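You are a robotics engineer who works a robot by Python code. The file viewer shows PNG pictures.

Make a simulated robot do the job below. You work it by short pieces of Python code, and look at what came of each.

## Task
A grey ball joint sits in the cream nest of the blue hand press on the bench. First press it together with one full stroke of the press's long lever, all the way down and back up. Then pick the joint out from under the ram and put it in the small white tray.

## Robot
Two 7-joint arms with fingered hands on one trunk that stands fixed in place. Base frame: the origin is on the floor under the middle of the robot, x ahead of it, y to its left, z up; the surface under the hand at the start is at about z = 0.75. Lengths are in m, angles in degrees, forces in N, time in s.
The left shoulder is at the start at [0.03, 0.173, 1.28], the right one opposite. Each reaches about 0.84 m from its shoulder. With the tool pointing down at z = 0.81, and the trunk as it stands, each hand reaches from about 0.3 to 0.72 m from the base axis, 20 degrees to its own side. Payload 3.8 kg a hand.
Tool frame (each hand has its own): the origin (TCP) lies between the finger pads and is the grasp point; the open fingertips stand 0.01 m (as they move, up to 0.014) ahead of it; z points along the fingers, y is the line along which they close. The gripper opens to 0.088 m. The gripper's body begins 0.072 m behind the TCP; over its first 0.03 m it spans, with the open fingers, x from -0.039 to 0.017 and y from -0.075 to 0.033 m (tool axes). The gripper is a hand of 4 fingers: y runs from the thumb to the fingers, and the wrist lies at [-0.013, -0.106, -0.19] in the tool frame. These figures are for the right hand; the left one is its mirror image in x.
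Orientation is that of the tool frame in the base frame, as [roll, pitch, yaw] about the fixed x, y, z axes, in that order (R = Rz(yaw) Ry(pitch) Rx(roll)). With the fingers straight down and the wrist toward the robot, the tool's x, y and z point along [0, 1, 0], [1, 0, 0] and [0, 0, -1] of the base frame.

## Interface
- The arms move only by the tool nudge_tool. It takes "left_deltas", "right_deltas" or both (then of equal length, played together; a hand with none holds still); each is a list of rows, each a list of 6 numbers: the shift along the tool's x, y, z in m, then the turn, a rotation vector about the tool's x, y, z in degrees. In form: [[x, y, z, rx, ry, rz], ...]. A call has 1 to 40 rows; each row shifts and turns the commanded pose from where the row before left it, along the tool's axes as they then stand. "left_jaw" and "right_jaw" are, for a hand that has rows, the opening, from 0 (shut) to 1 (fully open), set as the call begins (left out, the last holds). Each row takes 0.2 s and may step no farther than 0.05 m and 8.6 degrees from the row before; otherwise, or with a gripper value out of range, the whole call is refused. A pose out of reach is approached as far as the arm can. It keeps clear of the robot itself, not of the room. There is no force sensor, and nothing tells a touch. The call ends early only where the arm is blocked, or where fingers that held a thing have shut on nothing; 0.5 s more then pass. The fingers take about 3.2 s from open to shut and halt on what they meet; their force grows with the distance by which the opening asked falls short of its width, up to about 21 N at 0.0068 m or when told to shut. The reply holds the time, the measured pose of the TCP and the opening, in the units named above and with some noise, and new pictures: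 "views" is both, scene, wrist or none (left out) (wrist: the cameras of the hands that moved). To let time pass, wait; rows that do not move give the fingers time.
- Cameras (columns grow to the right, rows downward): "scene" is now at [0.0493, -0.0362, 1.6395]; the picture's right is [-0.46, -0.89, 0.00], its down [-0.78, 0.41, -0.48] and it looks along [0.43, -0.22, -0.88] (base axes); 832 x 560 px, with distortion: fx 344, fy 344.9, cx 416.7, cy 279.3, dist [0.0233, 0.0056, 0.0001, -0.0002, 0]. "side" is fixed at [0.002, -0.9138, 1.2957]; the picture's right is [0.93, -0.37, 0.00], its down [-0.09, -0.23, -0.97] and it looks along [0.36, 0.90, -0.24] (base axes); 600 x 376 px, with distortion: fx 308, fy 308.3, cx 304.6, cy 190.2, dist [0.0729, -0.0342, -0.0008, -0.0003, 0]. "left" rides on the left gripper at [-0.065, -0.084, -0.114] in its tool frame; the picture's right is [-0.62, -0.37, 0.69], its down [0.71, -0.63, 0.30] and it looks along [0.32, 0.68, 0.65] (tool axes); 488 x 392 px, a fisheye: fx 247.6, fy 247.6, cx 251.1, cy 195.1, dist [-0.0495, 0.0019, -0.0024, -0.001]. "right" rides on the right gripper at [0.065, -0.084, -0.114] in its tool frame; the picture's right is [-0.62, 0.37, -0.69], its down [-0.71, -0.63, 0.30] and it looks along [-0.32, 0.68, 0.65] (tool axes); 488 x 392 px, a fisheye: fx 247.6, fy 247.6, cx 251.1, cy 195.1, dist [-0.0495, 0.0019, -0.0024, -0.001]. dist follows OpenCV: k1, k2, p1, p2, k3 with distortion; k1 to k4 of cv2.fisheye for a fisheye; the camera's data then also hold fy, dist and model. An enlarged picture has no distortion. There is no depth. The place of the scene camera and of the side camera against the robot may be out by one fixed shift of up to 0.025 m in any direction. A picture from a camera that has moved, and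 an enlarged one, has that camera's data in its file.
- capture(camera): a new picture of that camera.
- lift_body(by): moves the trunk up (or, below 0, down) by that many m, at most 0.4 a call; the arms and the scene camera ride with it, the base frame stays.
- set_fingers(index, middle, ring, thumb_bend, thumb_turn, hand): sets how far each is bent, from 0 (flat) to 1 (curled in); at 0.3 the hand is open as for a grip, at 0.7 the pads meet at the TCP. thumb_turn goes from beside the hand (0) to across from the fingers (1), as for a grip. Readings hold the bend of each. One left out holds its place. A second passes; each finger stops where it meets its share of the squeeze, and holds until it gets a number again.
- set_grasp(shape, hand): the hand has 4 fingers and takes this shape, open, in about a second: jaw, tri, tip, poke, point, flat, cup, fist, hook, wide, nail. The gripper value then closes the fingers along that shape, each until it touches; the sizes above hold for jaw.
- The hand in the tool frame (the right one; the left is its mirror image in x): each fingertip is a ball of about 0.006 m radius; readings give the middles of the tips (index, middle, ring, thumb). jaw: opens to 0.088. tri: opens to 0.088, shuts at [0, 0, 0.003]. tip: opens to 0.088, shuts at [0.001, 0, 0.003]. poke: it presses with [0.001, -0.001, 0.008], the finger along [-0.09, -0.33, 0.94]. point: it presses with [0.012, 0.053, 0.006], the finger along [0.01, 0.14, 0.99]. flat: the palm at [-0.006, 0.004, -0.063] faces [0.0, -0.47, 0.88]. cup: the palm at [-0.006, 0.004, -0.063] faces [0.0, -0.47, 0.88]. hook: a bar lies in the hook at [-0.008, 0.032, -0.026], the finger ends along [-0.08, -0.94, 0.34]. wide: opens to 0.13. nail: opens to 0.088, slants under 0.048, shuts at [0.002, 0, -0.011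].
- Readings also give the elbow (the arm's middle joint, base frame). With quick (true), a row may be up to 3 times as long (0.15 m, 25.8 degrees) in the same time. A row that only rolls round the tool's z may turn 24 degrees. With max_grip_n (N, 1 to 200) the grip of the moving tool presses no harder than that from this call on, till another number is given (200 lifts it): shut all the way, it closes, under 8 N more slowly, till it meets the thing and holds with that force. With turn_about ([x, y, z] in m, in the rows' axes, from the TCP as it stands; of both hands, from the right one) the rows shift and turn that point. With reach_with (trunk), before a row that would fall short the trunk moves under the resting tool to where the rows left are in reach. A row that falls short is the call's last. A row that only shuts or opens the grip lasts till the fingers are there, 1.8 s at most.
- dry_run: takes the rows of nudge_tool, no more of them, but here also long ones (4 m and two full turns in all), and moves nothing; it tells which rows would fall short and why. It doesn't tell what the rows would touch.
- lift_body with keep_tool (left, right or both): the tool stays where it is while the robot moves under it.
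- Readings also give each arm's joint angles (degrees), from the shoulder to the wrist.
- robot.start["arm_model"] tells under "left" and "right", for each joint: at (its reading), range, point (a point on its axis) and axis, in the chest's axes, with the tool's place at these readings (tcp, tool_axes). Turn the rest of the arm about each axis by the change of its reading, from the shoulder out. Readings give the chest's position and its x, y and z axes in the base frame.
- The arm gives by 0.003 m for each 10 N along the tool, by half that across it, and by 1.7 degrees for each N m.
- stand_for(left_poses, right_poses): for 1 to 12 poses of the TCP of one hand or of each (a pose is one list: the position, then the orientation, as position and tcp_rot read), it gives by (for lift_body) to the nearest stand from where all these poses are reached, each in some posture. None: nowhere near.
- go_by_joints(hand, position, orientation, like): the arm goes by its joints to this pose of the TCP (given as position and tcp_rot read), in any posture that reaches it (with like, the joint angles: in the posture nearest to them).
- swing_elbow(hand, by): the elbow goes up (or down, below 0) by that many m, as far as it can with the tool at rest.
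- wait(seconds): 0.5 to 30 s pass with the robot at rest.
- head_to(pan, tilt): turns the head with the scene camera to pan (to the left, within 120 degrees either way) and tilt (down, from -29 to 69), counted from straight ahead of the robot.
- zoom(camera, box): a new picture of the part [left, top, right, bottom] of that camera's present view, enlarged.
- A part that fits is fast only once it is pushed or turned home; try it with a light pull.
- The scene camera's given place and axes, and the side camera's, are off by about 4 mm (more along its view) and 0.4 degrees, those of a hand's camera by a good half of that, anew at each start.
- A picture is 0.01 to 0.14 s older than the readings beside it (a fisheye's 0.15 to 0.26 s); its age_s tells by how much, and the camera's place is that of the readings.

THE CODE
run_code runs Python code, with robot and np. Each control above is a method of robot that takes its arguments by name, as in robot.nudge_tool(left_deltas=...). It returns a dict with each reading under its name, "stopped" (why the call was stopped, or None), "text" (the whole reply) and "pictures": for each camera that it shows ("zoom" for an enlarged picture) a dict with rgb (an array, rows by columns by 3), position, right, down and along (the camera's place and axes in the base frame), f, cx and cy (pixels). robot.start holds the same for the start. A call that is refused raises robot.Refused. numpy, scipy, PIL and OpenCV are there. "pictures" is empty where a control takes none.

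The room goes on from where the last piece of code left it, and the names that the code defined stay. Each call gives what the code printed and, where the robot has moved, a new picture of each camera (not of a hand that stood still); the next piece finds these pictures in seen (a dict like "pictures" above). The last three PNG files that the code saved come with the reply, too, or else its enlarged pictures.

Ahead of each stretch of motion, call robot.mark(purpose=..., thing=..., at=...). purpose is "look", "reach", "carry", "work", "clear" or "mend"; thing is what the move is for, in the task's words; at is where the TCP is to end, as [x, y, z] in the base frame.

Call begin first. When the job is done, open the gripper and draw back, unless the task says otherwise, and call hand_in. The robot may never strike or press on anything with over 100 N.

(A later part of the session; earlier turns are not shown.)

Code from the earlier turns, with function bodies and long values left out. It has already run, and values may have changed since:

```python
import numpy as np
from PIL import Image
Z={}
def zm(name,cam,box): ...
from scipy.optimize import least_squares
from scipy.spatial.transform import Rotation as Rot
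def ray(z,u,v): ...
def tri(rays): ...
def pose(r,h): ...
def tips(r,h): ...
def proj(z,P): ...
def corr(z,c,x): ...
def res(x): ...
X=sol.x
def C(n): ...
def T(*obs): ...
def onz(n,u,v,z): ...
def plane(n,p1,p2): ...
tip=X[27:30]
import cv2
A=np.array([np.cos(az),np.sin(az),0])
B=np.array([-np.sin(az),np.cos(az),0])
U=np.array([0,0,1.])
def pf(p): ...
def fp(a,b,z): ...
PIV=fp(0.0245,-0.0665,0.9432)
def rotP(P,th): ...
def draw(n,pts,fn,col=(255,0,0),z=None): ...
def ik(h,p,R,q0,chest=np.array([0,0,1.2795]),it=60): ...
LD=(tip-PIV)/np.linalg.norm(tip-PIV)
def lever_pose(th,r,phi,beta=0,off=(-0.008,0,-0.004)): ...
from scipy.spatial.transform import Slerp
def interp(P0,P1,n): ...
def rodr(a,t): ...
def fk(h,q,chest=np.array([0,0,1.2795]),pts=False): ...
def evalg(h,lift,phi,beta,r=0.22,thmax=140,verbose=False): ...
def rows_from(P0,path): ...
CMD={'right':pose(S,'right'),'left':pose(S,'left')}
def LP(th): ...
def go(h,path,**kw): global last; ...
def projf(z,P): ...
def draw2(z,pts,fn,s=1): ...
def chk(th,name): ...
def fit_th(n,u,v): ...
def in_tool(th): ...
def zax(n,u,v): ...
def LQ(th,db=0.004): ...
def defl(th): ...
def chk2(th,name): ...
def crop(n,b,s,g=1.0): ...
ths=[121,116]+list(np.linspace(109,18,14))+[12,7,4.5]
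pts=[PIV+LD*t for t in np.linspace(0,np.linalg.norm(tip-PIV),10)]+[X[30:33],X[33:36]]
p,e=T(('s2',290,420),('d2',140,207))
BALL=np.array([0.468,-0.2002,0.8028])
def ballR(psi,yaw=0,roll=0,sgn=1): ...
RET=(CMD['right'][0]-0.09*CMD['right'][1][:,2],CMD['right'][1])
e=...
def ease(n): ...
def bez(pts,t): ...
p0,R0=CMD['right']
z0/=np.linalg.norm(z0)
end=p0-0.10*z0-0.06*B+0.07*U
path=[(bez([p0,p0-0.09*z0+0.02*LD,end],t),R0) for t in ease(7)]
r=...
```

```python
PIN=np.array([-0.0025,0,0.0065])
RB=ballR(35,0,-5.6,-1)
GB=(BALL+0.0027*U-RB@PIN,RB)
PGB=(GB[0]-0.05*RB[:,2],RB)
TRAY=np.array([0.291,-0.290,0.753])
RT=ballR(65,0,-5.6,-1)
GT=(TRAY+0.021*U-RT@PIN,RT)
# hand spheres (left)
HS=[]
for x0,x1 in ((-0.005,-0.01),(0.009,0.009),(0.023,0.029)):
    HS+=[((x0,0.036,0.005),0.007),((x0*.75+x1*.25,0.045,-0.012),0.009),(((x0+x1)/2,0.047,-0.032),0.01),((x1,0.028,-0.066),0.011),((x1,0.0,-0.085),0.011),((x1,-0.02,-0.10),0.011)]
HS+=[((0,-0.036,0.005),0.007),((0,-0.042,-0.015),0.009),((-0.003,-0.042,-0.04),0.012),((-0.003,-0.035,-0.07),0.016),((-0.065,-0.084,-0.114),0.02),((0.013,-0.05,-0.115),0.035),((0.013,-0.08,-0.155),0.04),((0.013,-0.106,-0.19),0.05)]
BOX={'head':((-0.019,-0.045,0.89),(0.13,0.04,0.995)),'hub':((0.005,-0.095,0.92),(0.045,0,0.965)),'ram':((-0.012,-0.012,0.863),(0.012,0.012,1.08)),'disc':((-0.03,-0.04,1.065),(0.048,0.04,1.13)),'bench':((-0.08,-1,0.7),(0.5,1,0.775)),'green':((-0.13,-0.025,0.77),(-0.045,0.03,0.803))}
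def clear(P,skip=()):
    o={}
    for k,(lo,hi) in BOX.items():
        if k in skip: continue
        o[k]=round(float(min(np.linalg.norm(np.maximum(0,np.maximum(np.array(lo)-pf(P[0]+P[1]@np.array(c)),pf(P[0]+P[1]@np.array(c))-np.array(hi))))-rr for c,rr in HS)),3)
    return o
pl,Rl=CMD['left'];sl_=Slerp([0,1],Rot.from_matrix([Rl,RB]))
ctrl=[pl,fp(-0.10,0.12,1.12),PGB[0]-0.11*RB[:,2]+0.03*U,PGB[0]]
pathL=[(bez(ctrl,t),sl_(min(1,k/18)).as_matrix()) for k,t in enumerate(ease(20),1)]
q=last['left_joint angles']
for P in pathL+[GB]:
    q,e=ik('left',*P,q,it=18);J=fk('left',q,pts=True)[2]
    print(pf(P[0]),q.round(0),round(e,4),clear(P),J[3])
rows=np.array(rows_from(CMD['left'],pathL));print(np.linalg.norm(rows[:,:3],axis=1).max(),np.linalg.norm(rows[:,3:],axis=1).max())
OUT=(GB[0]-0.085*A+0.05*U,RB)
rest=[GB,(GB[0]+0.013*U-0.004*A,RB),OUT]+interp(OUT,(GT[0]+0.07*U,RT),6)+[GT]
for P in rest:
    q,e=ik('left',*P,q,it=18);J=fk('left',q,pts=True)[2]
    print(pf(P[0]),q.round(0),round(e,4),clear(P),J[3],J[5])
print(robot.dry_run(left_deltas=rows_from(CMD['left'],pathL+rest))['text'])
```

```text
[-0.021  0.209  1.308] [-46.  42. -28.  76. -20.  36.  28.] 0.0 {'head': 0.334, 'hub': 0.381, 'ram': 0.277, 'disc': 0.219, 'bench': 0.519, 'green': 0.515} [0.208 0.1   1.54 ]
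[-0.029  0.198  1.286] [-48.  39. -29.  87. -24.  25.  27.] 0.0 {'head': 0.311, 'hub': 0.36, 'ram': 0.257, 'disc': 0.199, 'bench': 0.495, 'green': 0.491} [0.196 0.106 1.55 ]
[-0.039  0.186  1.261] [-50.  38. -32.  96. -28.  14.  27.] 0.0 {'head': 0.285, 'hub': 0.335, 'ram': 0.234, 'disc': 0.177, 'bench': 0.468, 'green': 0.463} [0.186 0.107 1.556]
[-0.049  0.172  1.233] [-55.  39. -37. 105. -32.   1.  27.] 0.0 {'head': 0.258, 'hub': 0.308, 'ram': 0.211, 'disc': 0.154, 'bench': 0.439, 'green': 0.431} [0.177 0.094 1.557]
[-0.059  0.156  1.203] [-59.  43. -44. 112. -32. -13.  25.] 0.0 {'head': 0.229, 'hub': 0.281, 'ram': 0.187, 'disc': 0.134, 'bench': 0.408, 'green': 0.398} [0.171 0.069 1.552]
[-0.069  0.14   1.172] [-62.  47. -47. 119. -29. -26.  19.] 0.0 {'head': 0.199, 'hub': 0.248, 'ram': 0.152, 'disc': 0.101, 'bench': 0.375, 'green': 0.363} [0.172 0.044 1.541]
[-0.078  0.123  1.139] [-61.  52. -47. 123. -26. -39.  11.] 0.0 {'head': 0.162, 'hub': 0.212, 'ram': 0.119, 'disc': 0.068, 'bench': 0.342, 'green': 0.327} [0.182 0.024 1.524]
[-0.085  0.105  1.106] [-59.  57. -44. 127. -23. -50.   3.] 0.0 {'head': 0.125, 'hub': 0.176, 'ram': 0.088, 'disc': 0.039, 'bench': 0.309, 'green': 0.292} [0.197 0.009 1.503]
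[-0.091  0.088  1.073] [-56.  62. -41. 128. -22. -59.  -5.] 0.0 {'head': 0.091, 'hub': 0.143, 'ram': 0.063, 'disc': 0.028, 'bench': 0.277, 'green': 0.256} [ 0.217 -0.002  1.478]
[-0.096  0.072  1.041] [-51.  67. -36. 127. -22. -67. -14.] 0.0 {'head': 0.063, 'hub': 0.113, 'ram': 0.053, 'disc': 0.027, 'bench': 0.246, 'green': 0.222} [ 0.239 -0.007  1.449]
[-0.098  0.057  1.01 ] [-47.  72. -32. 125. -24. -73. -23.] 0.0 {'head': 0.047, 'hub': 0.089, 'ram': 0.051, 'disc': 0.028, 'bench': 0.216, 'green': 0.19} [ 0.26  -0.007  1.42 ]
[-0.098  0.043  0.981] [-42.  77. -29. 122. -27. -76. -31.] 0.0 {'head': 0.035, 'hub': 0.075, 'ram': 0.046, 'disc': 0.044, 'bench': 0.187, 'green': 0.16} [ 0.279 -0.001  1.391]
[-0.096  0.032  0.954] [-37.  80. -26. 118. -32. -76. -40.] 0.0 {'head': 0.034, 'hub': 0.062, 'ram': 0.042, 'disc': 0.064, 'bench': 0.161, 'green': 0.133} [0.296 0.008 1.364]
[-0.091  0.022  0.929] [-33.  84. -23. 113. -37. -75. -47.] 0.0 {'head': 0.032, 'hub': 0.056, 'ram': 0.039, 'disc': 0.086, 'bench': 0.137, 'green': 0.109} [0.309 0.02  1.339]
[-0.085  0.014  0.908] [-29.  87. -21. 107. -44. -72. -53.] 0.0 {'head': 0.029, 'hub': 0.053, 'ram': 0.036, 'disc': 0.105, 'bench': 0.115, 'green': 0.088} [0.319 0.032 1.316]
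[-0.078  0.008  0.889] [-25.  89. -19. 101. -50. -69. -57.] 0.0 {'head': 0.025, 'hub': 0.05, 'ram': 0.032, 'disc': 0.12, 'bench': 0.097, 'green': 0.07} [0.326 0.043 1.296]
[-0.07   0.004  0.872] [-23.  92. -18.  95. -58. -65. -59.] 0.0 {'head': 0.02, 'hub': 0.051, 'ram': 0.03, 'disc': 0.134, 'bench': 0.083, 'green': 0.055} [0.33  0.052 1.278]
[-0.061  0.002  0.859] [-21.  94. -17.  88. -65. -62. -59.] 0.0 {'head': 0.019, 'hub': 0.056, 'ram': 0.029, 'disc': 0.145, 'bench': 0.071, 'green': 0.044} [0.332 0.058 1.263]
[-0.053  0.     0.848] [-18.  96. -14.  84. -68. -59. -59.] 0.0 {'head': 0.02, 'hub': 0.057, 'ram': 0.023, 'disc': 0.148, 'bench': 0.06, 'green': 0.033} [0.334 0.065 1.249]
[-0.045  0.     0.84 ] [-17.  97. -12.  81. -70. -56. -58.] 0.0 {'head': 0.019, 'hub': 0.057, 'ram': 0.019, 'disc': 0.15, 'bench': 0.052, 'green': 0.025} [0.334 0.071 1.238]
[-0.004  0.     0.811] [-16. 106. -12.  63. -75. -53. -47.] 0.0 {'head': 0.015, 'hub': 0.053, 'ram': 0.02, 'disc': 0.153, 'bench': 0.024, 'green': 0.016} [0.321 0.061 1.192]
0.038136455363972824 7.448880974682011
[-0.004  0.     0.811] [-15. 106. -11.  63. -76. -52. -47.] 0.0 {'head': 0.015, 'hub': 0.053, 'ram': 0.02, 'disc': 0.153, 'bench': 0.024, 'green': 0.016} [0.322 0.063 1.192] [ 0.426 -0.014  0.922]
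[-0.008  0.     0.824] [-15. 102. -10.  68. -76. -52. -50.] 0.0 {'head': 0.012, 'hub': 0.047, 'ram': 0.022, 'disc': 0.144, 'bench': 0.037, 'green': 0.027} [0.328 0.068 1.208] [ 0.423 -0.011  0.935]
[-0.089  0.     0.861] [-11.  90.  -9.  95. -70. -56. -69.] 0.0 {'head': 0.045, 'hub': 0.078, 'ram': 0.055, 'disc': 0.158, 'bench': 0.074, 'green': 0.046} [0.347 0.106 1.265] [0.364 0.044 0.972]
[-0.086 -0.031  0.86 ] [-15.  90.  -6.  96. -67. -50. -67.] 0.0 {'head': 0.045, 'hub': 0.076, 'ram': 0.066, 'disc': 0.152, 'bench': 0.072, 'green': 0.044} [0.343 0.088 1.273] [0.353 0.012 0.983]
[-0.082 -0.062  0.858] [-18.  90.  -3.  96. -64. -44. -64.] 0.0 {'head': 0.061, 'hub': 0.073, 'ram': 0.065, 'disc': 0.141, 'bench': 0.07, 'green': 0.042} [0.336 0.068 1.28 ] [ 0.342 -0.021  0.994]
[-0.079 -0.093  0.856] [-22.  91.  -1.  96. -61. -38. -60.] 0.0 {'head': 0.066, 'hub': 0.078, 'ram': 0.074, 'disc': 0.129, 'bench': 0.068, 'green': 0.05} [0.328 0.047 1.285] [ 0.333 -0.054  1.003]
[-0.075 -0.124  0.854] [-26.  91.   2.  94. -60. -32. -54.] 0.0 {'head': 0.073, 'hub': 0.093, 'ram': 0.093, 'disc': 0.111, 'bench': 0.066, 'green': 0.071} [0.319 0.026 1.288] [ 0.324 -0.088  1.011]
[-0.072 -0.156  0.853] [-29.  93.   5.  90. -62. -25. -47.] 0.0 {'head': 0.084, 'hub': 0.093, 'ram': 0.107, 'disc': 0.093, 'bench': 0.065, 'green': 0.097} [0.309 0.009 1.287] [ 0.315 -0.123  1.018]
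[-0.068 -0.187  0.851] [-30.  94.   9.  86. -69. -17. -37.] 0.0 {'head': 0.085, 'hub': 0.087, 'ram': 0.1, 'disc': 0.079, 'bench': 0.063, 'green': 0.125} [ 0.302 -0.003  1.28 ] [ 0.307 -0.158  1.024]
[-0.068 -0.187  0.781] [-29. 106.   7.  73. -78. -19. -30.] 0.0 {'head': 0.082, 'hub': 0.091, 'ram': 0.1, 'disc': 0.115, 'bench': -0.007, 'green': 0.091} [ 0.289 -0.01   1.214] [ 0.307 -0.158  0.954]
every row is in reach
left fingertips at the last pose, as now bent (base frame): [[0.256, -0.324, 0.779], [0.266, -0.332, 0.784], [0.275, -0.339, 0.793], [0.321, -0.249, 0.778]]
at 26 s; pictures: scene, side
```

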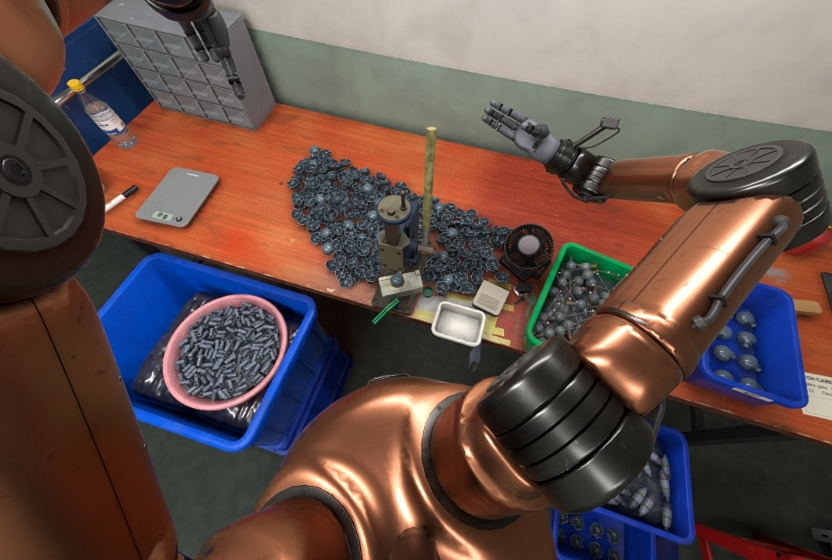

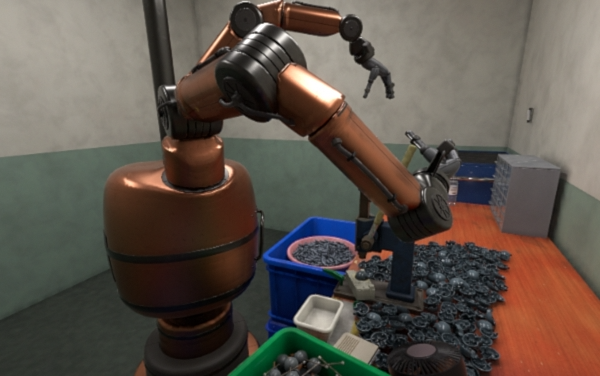

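```python
pb,e=T(('s6',258,88),('l1',175,120),('r1',230,173));print('bin corner',pb,pf(pb),e)
ctrl=[pl,fp(-0.13,0.15,1.10),PGB[0]-0.12*RB[:,2]+0.02*U,PGB[0]]
pathL=[(bez(ctrl,t),sl_(min(1,k/18)).as_matrix()) for k,t in enumerate(ease(20),1)]
print([min(clear(P).values()) for P in pathL])
d=robot.dry_run(left_deltas=rows_from(CMD['left'],pathL+rest))['text'];print(d)
if d.startswith('every') and (pf(pb)[1]>0.16 or pb[2]<0.77):
    robot.mark(purpose='reach',thing='grey ball joint',at=[float(v) for v in GB[0]])
    r=go('left',pathL,left_jaw=0.68,max_grip_n=8)
    print(r['left_fingertips'],r['left_bend'])
```

```text
bin corner [0.578 0.034 0.665] [-0.081  0.245  0.665] [0.005 0.005 0.004]
[0.22, 0.201, 0.181, 0.162, 0.14, 0.11, 0.08, 0.056, 0.048, 0.045, 0.046, 0.047, 0.044, 0.04, 0.035, 0.029, 0.023, 0.021, 0.021, 0.019]
every row is in reach
left fingertips at the last pose, as now bent (base frame): [[0.256, -0.324, 0.779], [0.266, -0.333, 0.784], [0.275, -0.34, 0.793], [0.321, -0.249, 0.778]]
stopped None t 33.0 pos [ 0.435 -0.169  0.841] err mm [-0.923  0.56   0.555] rot err [ 0.189 -0.233  0.145] w 0.0618 q [-39.6, 107.6, -38.9, 81.8, -45.5, -79.1, -42.9] chest [0.0004, 0.0005, 1.2787]
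[[-0.0044, 0.0355, 0.0042], [0.0087, 0.0356, 0.0033], [0.0232, 0.0366, -0.0007], [0.0001, -0.0373, 0.003]] [0.43, 0.43, 0.43, 0.42, 0.99]
at 33 s; pictures: scene, left, side
```

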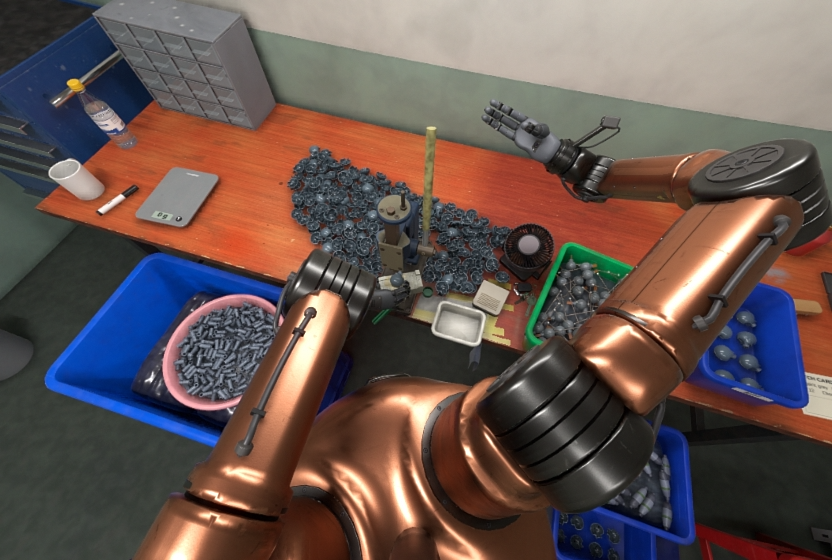

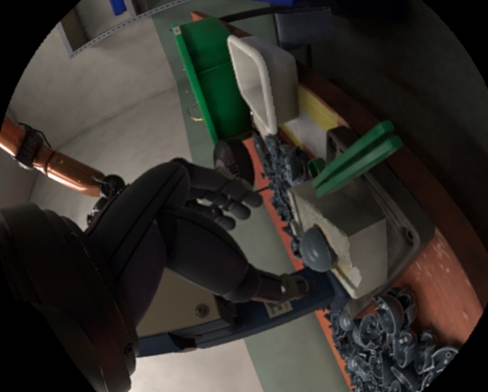

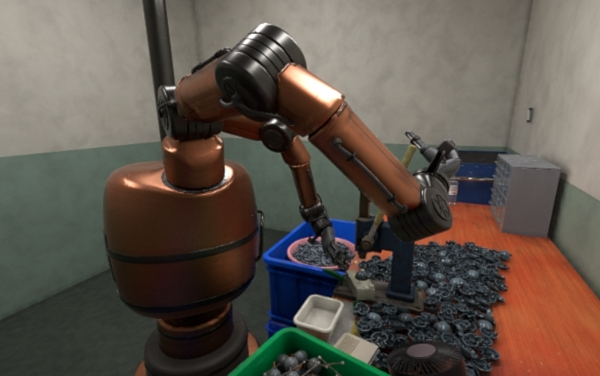

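```python
TL=tips(last,'left')
ring=[BALL+0.0195*(np.cos(t)*A+np.sin(t)*B) for t in np.linspace(0,2*np.pi,16,endpoint=False)]+[BALL,BALL+0.0145*U]
nest=[np.array([0.4461,-0.146,0.7976]),np.array([0.4198,-0.2552,0.7984])]
zm('l2','left',[230,170,370,310]);draw2(Z['l2'],TL+ring+nest,'a.png',2)
zm('d7','side',[330,245,385,300]);draw2(C('d7'),TL+ring+nest,'b.png',2)
zm('s11','scene',[375,262,425,312]);draw2(C('s11'),TL+ring+nest,'c.png')
print(last['left_elbow'])
```

```text
[0.2739, -0.0322, 1.2207]
at 36 s; pictures: a.png, b.png, c.png
```

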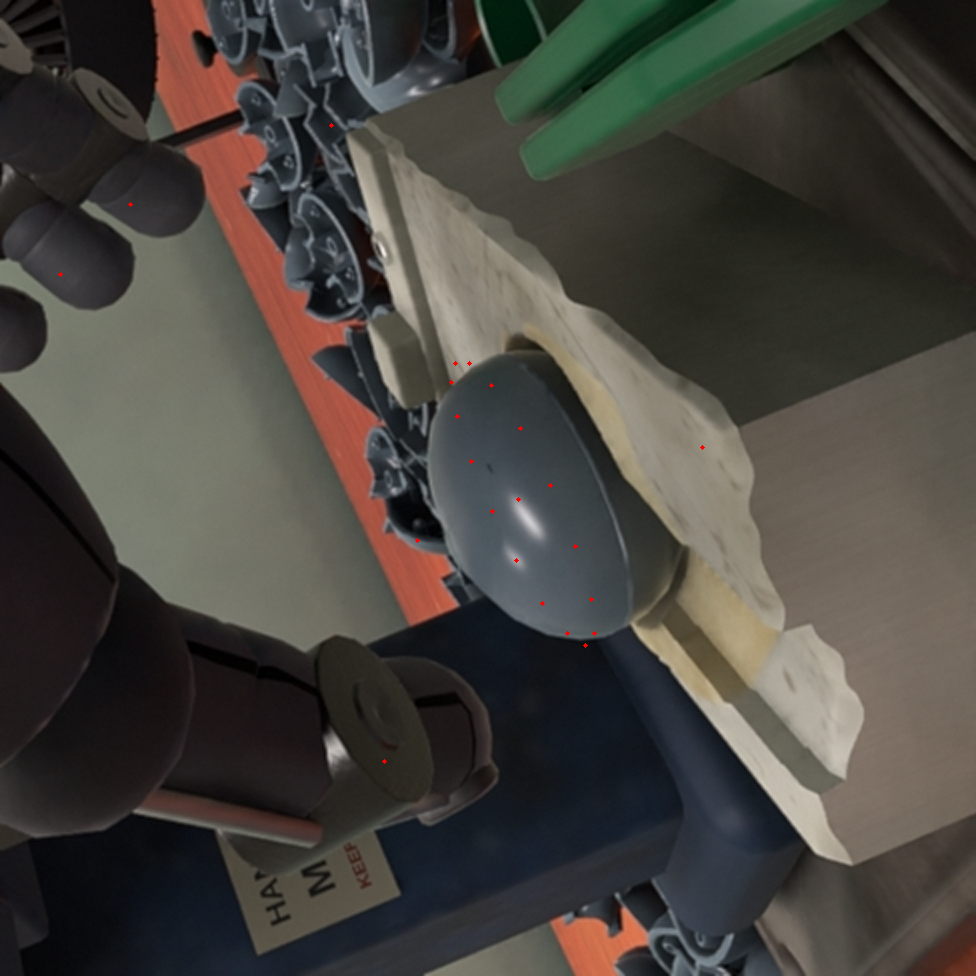

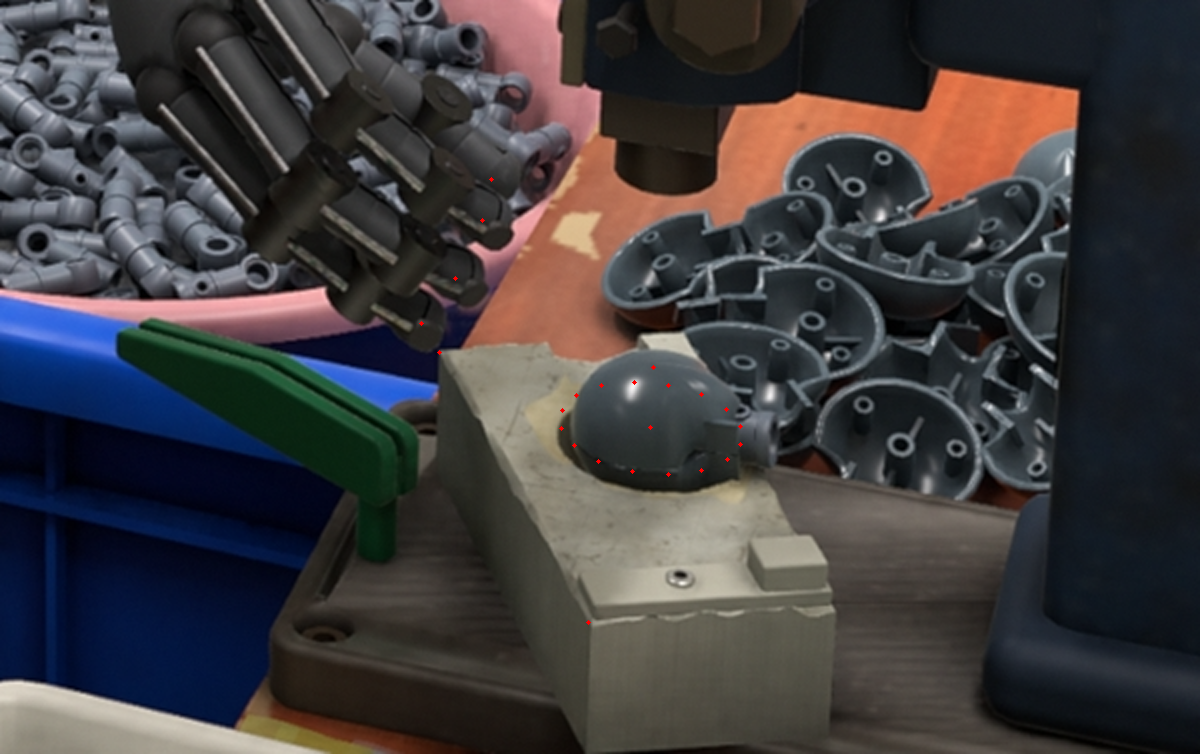

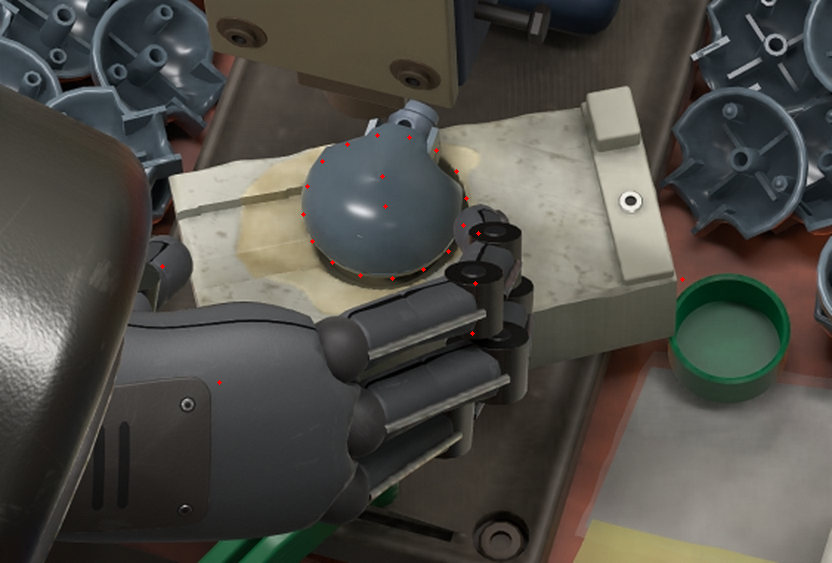

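```python
BALL=np.array([0.4686,-0.2004,0.8030])
PIN=np.array([-0.0023,-0.0005,0.0047])
GB=(BALL+0.0023*U-RB@PIN,RB)
P0=CMD['left']
path=[(bez([P0[0],GB[0]-0.015*A+0.016*U,GB[0]],t),RB) for t in ease(6)]
print([min(clear(P).values()) for P in path])
r=go('left',path)
TL=tips(last,'left');print([pf(t) for t in TL])
zm('l2','left',[190,140,350,320]);Image.fromarray(crop('l2',(0,0,488,488),2,1.4)).save('a.png')
zm('d7','side',[330,245,385,300]);Image.fromarray(crop('d7',(0,0,600,377),2,1.4)).save('b.png')
zm('s11','scene',[375,258,425,308]);draw2(C('s11'),TL+[BALL],'c.png')
```

```text
[0.017, 0.015, 0.014, 0.018, 0.015, 0.014]
stopped None t 39.9 pos [ 0.466 -0.198  0.809] err mm [-0.987  0.778 -0.411] rot err [ 0.189 -0.233  0.145] w 0.0618 q [-31.2, 111.9, -33.9, 62.7, -52.8, -67.2, -38.5] chest [0.0004, 0.0005, 1.279]
[array([-0.001, -0.036,  0.806]), array([ 0.006, -0.035,  0.817]), array([ 0.011, -0.034,  0.832]), array([-0.003,  0.037,  0.805])]
at 42 s; pictures: scene, left, side, a.png, b.png, c.png
```

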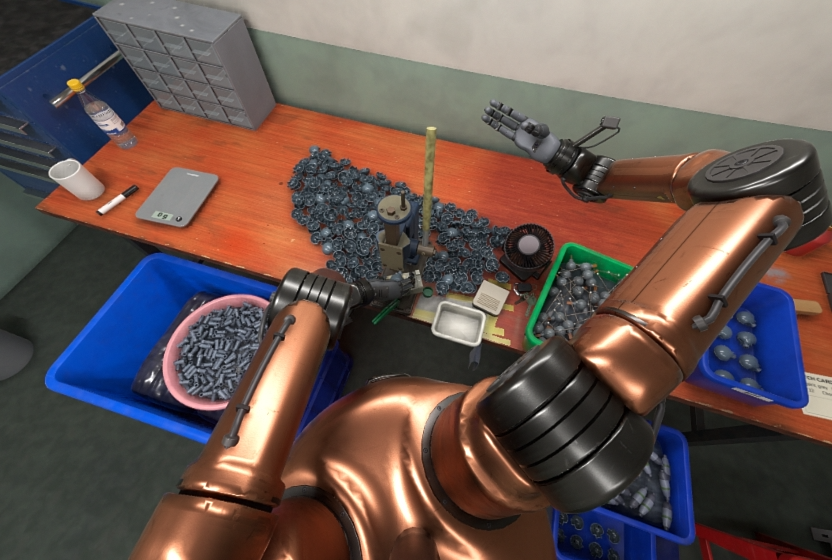

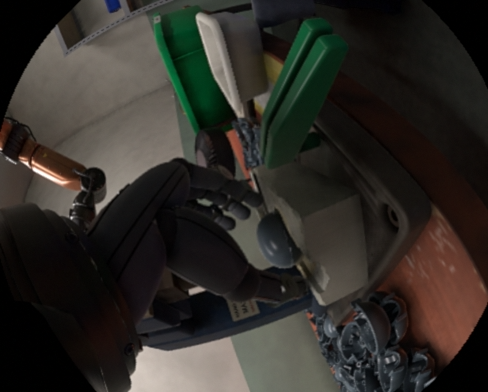

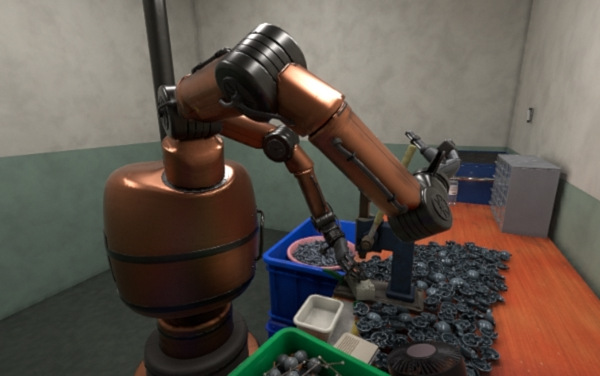

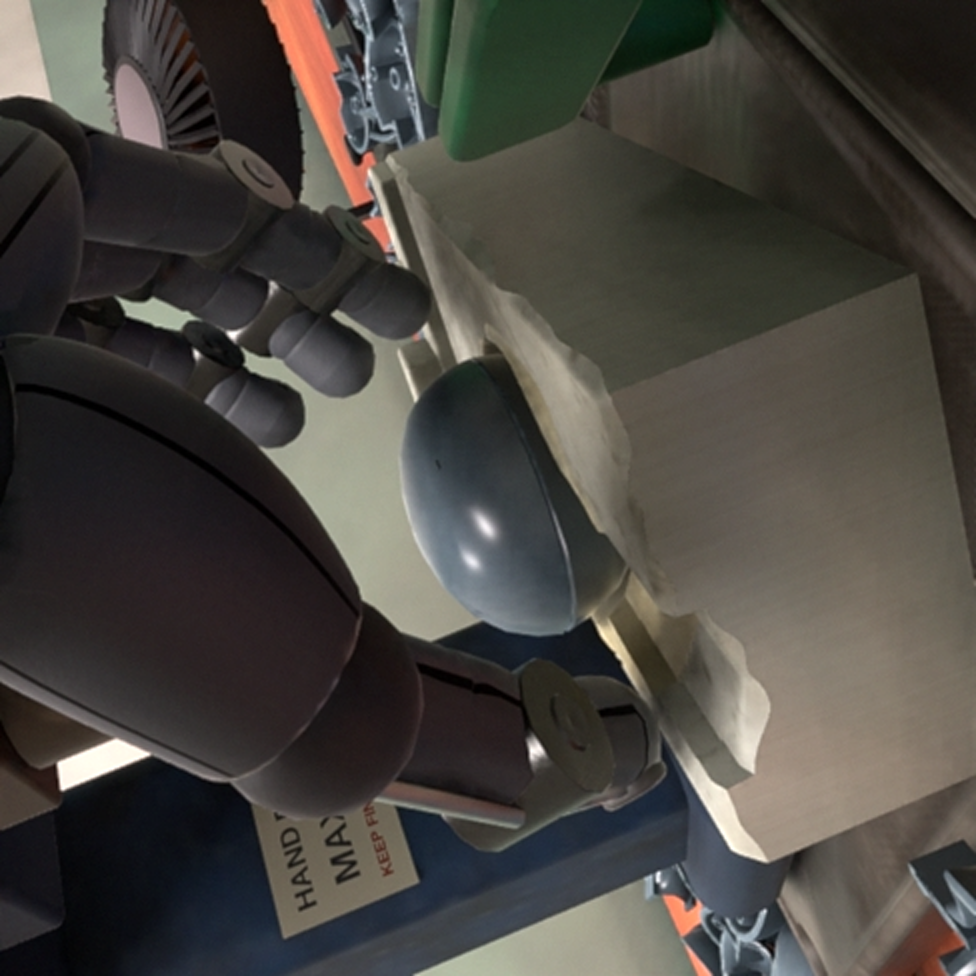

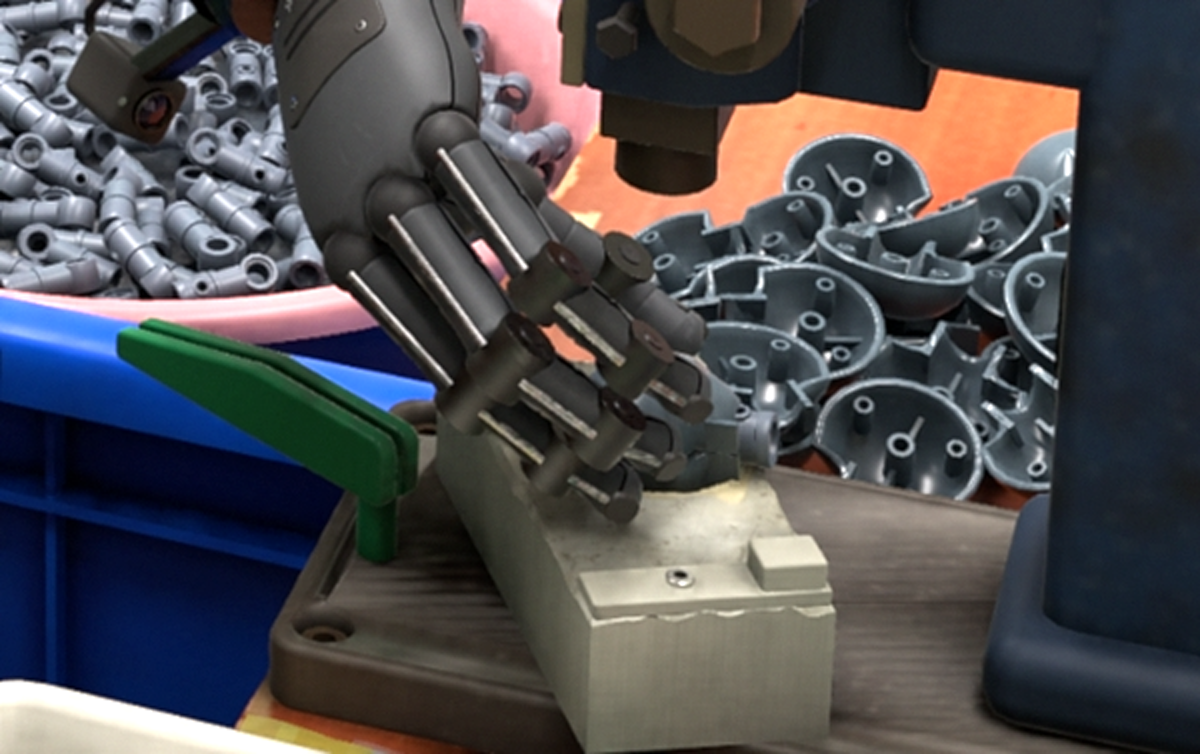

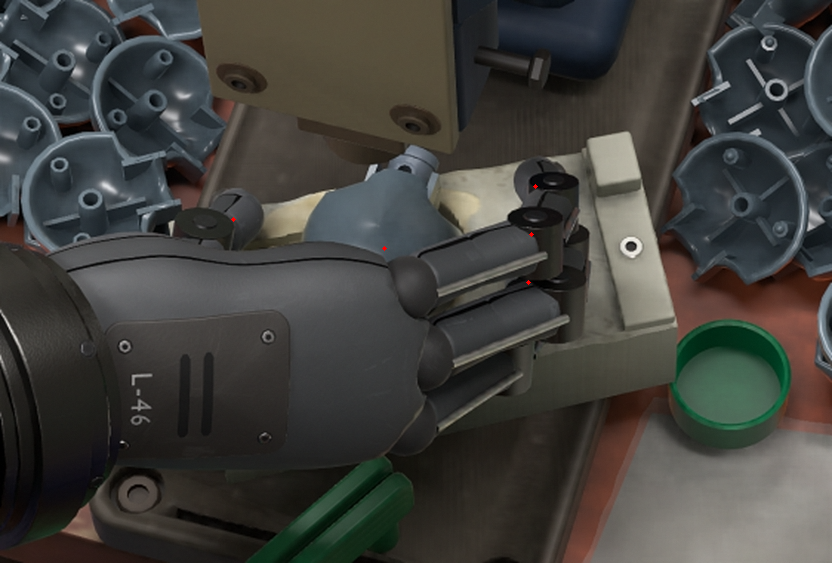

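```python
last=robot.set_fingers(index=0.7,thumb_bend=0.7,hand='left')
print(last['stopped'],last['time_s'],last['left_grip_width'],last['left_bend'],last['left_fingertips'])
def look():
    TL=tips(last,'left');print([pf(t) for t in TL],np.linalg.norm(TL[0]-TL[3]))
    zm('l2','left',[190,140,350,320]);Image.fromarray(crop('l2',(0,0,488,488),2,1.4)).save('a.png')
    zm('d7','side',[330,245,385,300]);Image.fromarray(crop('d7',(0,0,600,377),2,1.4)).save('b.png')
    zm('s11','scene',[375,258,425,308]);draw2(C('s11'),TL+[BALL],'c.png')
look()
```

```text
None 44.9 0.0256 [0.47, 0.43, 0.43, 0.67, 1.0] [[-0.0061, 0.0287, 0.0059], [0.0087, 0.0356, 0.0033], [0.0232, 0.0366, -0.0007], [-0.0016, -0.0114, 0.0028]]
[array([-0.   , -0.029,  0.805]), array([ 0.006, -0.035,  0.819]), array([ 0.011, -0.034,  0.833]), array([-0.003,  0.011,  0.807])] 0.04047060661764289
at 47 s; pictures: scene, left, side, a.png, b.png, c.png
```

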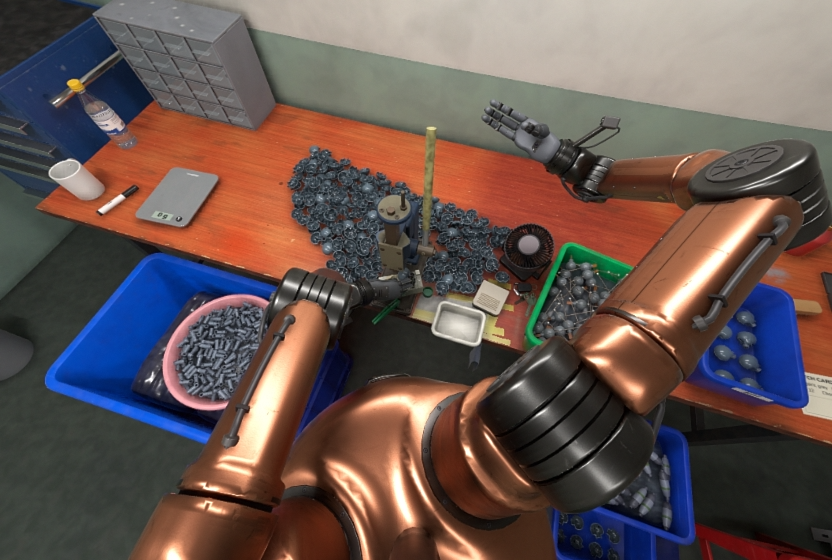

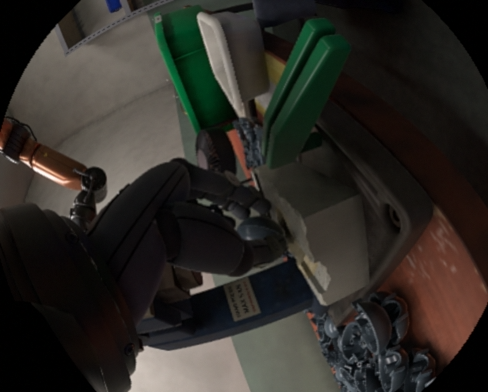

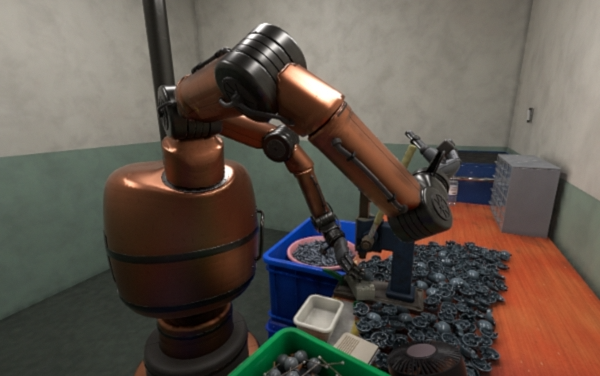

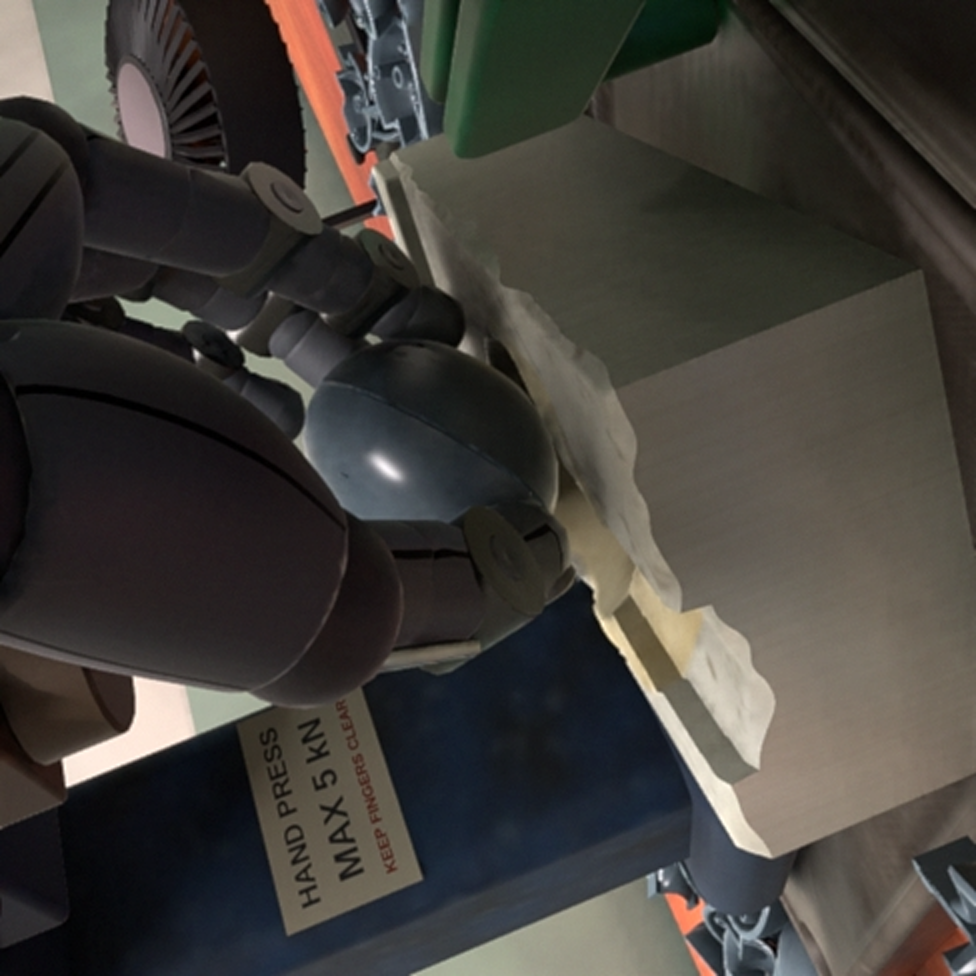

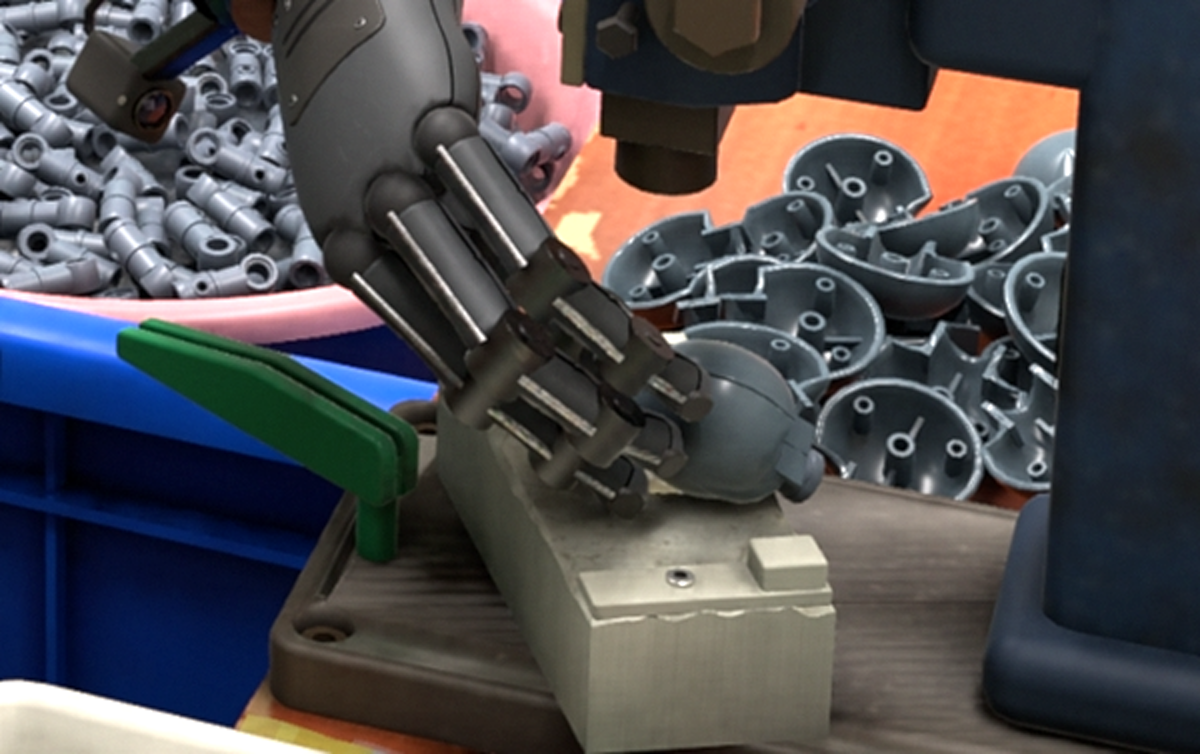

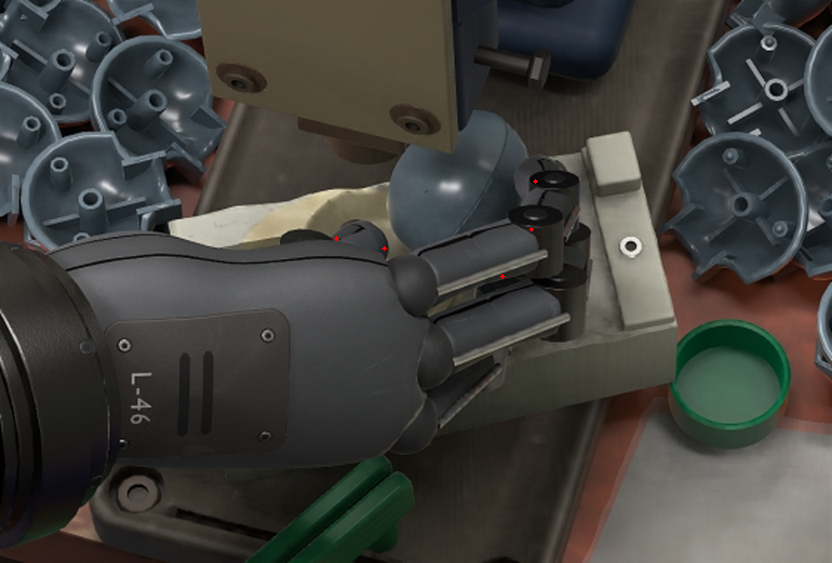

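```python
old=Z['d7']['rgb'].copy()
zm('d8','side',[348,262,378,292]);Image.fromarray(crop('d8',(0,0,600,377),2,1.5)).save('a.png')
zm('s12','scene',[392,262,422,292]);Image.fromarray(crop('s12',(0,0,832,563),1,1.5)).save('b.png')
c=robot.capture(camera='right');q=projf(c['pictures']['right'],BALL);print(q,c.get('time_s'))
Image.fromarray(cv2.resize(c['pictures']['right']['rgb'],None,fx=2,fy=2)).save('c.png')
p,e=T(('s11',458,185),('d7',358,210));print(p,pf(p),e)
print(last['left_position'],last['left_tcp_rot'],CMD['left'][0])
```

```text
[427.689 328.754] None
[ 0.47  -0.221  0.815] [ 0.016 -0.014  0.815] [0. 0.]
[0.4659, -0.1983, 0.8108] [172.3, -54.4, -33.8] [ 0.467 -0.199  0.81 ]
at 50 s; pictures: a.png, b.png, c.png
```

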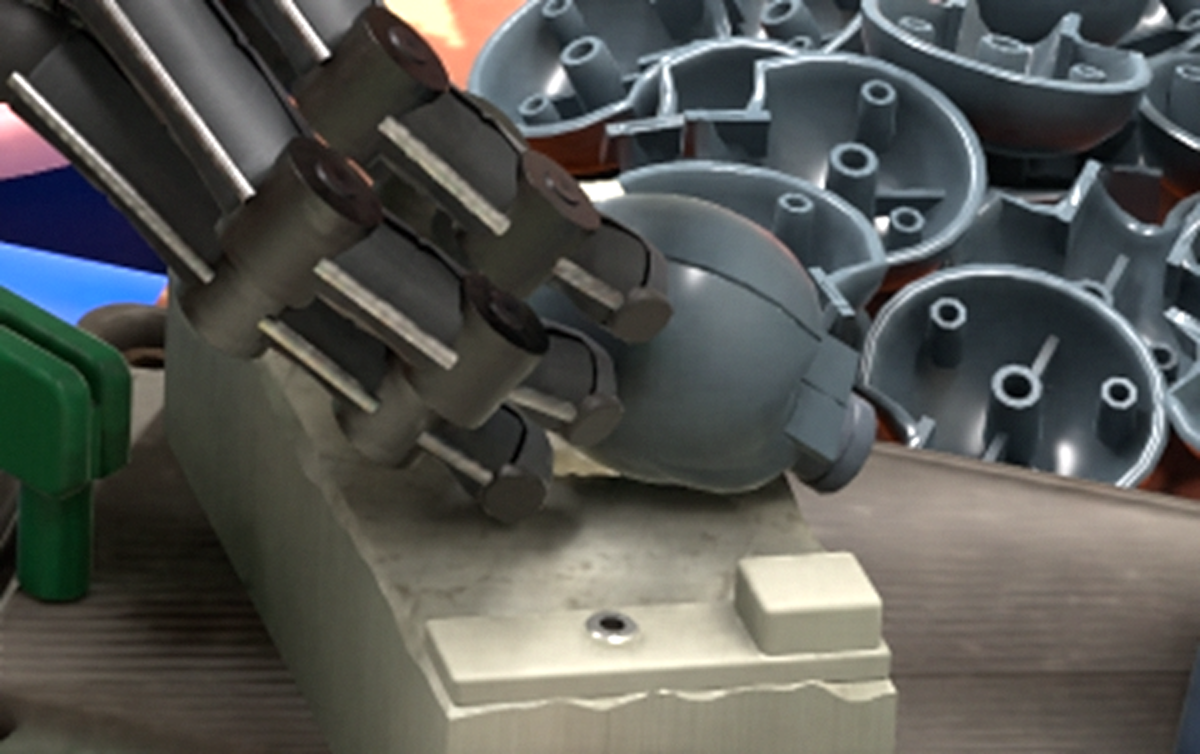

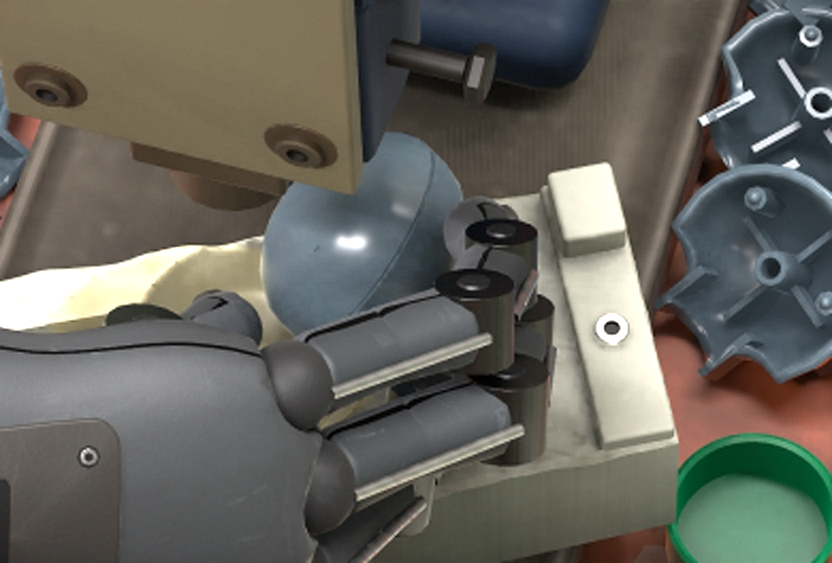

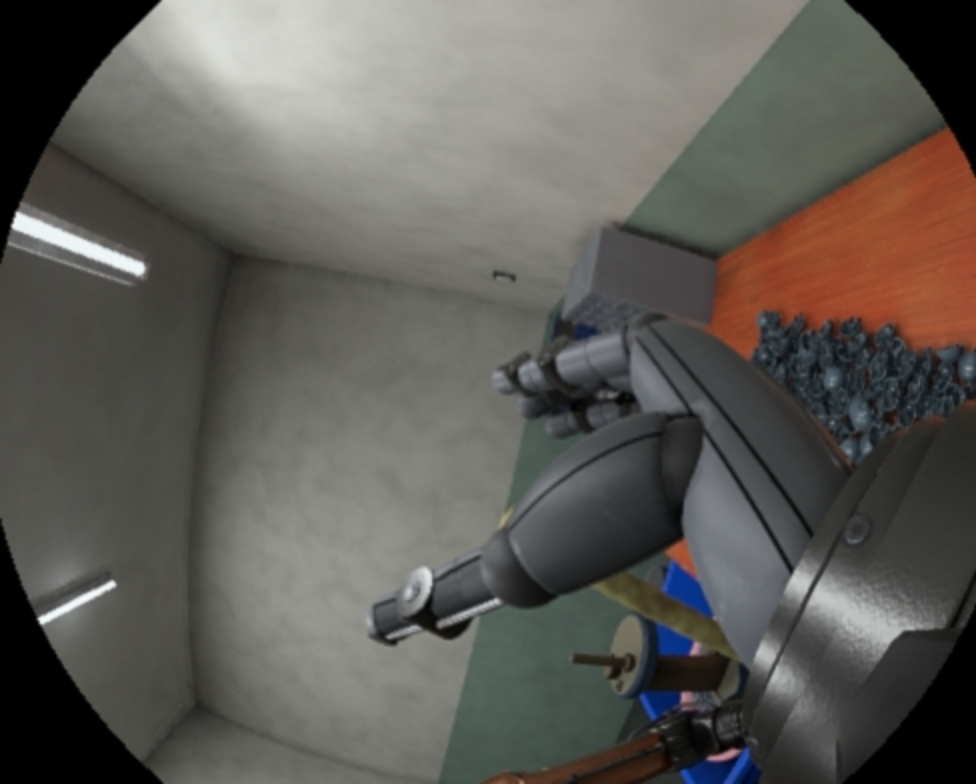

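```python
# left camera bias from its view of the fingertips / earlier ball
def cl(n):
    z=dict(Z[n]); z['position']=z['position']-0.0024*z['right']+0.0009*z['down']; return z
sil={'d8':[(620/2,196/2),(690/2,197/2),(760/2,228/2),(805/2,278/2),(735/2,492/2),(660/2,482/2),(535/2,295/2)],
     's12':[(262,255),(272,205),(285,185),(268,300),(290,332),(395,132),(435,150),(458,185)],
     'l2':[(306/2,430/2),(325/2,380/2),(400/2,341/2),(480/2,362/2),(535/2,415/2),(557/2,480/2),(325/2,490/2)]}
seam={'d8':[(670/2,260/2),(740/2,282/2),(790/2,314/2),(820/2,338/2)],
      's12':[(433,160),(428,205),(405,255),(368,303)],
      'l2':[(330/2,381/2),(400/2,402/2),(470/2,443/2),(525/2,495/2)]}
CZ={'d8':C('d8'),'s12':C('s12'),'l2':cl('l2')}
def rs(x):
    c=x[:3];n=np.array([np.cos(x[3])*np.cos(x[4]),np.sin(x[3])*np.cos(x[4]),np.sin(x[4])]);ra,rb=x[5],x[6]
    M=(np.eye(3)-np.outer(n,n))/ra+np.outer(n,n)/rb;r=[]
    for i,k in enumerate(CZ):
        sh=x[7+3*i:10+3*i]
        for u,v in sil[k]:
            o,d=ray(CZ[k],u,v);o2=M@(o+sh-c);d2=M@d;d2/=np.linalg.norm(d2);r.append((np.linalg.norm(np.cross(o2,d2))-1)*17/0.3)
        for u,v in seam[k]:
            o,d=ray(CZ[k],u,v);o2=M@(o+sh-c);d2=M@d;d2/=np.linalg.norm(d2);t=-o2@d2;h=o2+d2*t;t-=np.sqrt(max(1e-4,1-h@h));r.append(((o2+d2*t)@n)*15/0.3)
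        r+=list(sh/0.001)
    return np.array(r)
s=least_squares(rs,np.r_[p,np.radians(47),0.3,0.019,0.015,np.zeros(9)],x_scale=np.r_[[.001]*3,.1,.1,[.001]*11]);x=s.x
n=np.array([np.cos(x[3])*np.cos(x[4]),np.sin(x[3])*np.cos(x[4]),np.sin(x[4])])
BC=x[:3];print(s.cost,pf(BC),'n',n@A,n@B,n[2],x[5:7],x[7:]*1000)
M=(np.eye(3)-np.outer(n,n))/(x[5]+.006)+np.outer(n,n)/(x[6]+.006)
print([(np.linalg.norm(M@(t-BC))-1)*23 for t in tips(last,'left')])
print('nest',[pf(onz('s5',u,v,0.798)) for u,v in((82,222),(598,137),(660,128),(714,350),(140,481))])
print('tab',[pf(onz('s5',u,v,0.808)) for u,v in((603,118),(655,110),(668,168),(615,177))])
print('pocket',[pf(onz('s5',u,v,0.798)) for u,v in((455,265),(345,363),(262,310),(425,198))])
print('column', pf(onz('d2',372,310,0.767)),pf(onz('d2',492,343,0.767)))
```

```text
277.0092460747663 [ 0.015 -0.014  0.813] n 0.06206267758655942 0.764022113858355 0.642198126426882 [0.019 0.016] [-2.154  0.192 -2.069 -0.832  0.233 -0.139  2.986 -0.424  2.208]
[np.float64(0.6586551512040753), np.float64(-0.37206355086317877), np.float64(3.8162106882139453), np.float64(7.127161757665047)]
nest [array([-0.005,  0.053,  0.798]), array([ 0.041, -0.038,  0.798]), array([ 0.046, -0.049,  0.798]), array([ 0.002, -0.072,  0.798]), array([-0.054,  0.025,  0.798])]
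tab [array([ 0.04 , -0.039,  0.808]), array([ 0.044, -0.048,  0.808]), array([ 0.032, -0.054,  0.808]), array([ 0.028, -0.045,  0.808])]
pocket [array([ 0.006, -0.019,  0.798]), array([-0.02 , -0.005,  0.798]), array([-0.014,  0.014,  0.798]), array([ 0.019, -0.009,  0.798])]
column [ 0.076 -0.015  0.767] [ 0.151 -0.024  0.767]
at 50 s; pictures: none, as the robot has not moved
```

```python
zm('d9','side',[348,262,378,292]);zm('s13','scene',[392,262,422,292]);zm('l3','left',[220,185,310,275])
Image.fromarray(crop('d9',(0,0,600,377),2,1.5)).save('a.png')
Image.fromarray(crop('s13',(0,0,832,563),1,1.5)).save('b.png')
Image.fromarray(crop('l3',(0,0,488,488),2,1.6)).save('c.png')
```

```text
at 52 s; pictures: a.png, b.png, c.png
```

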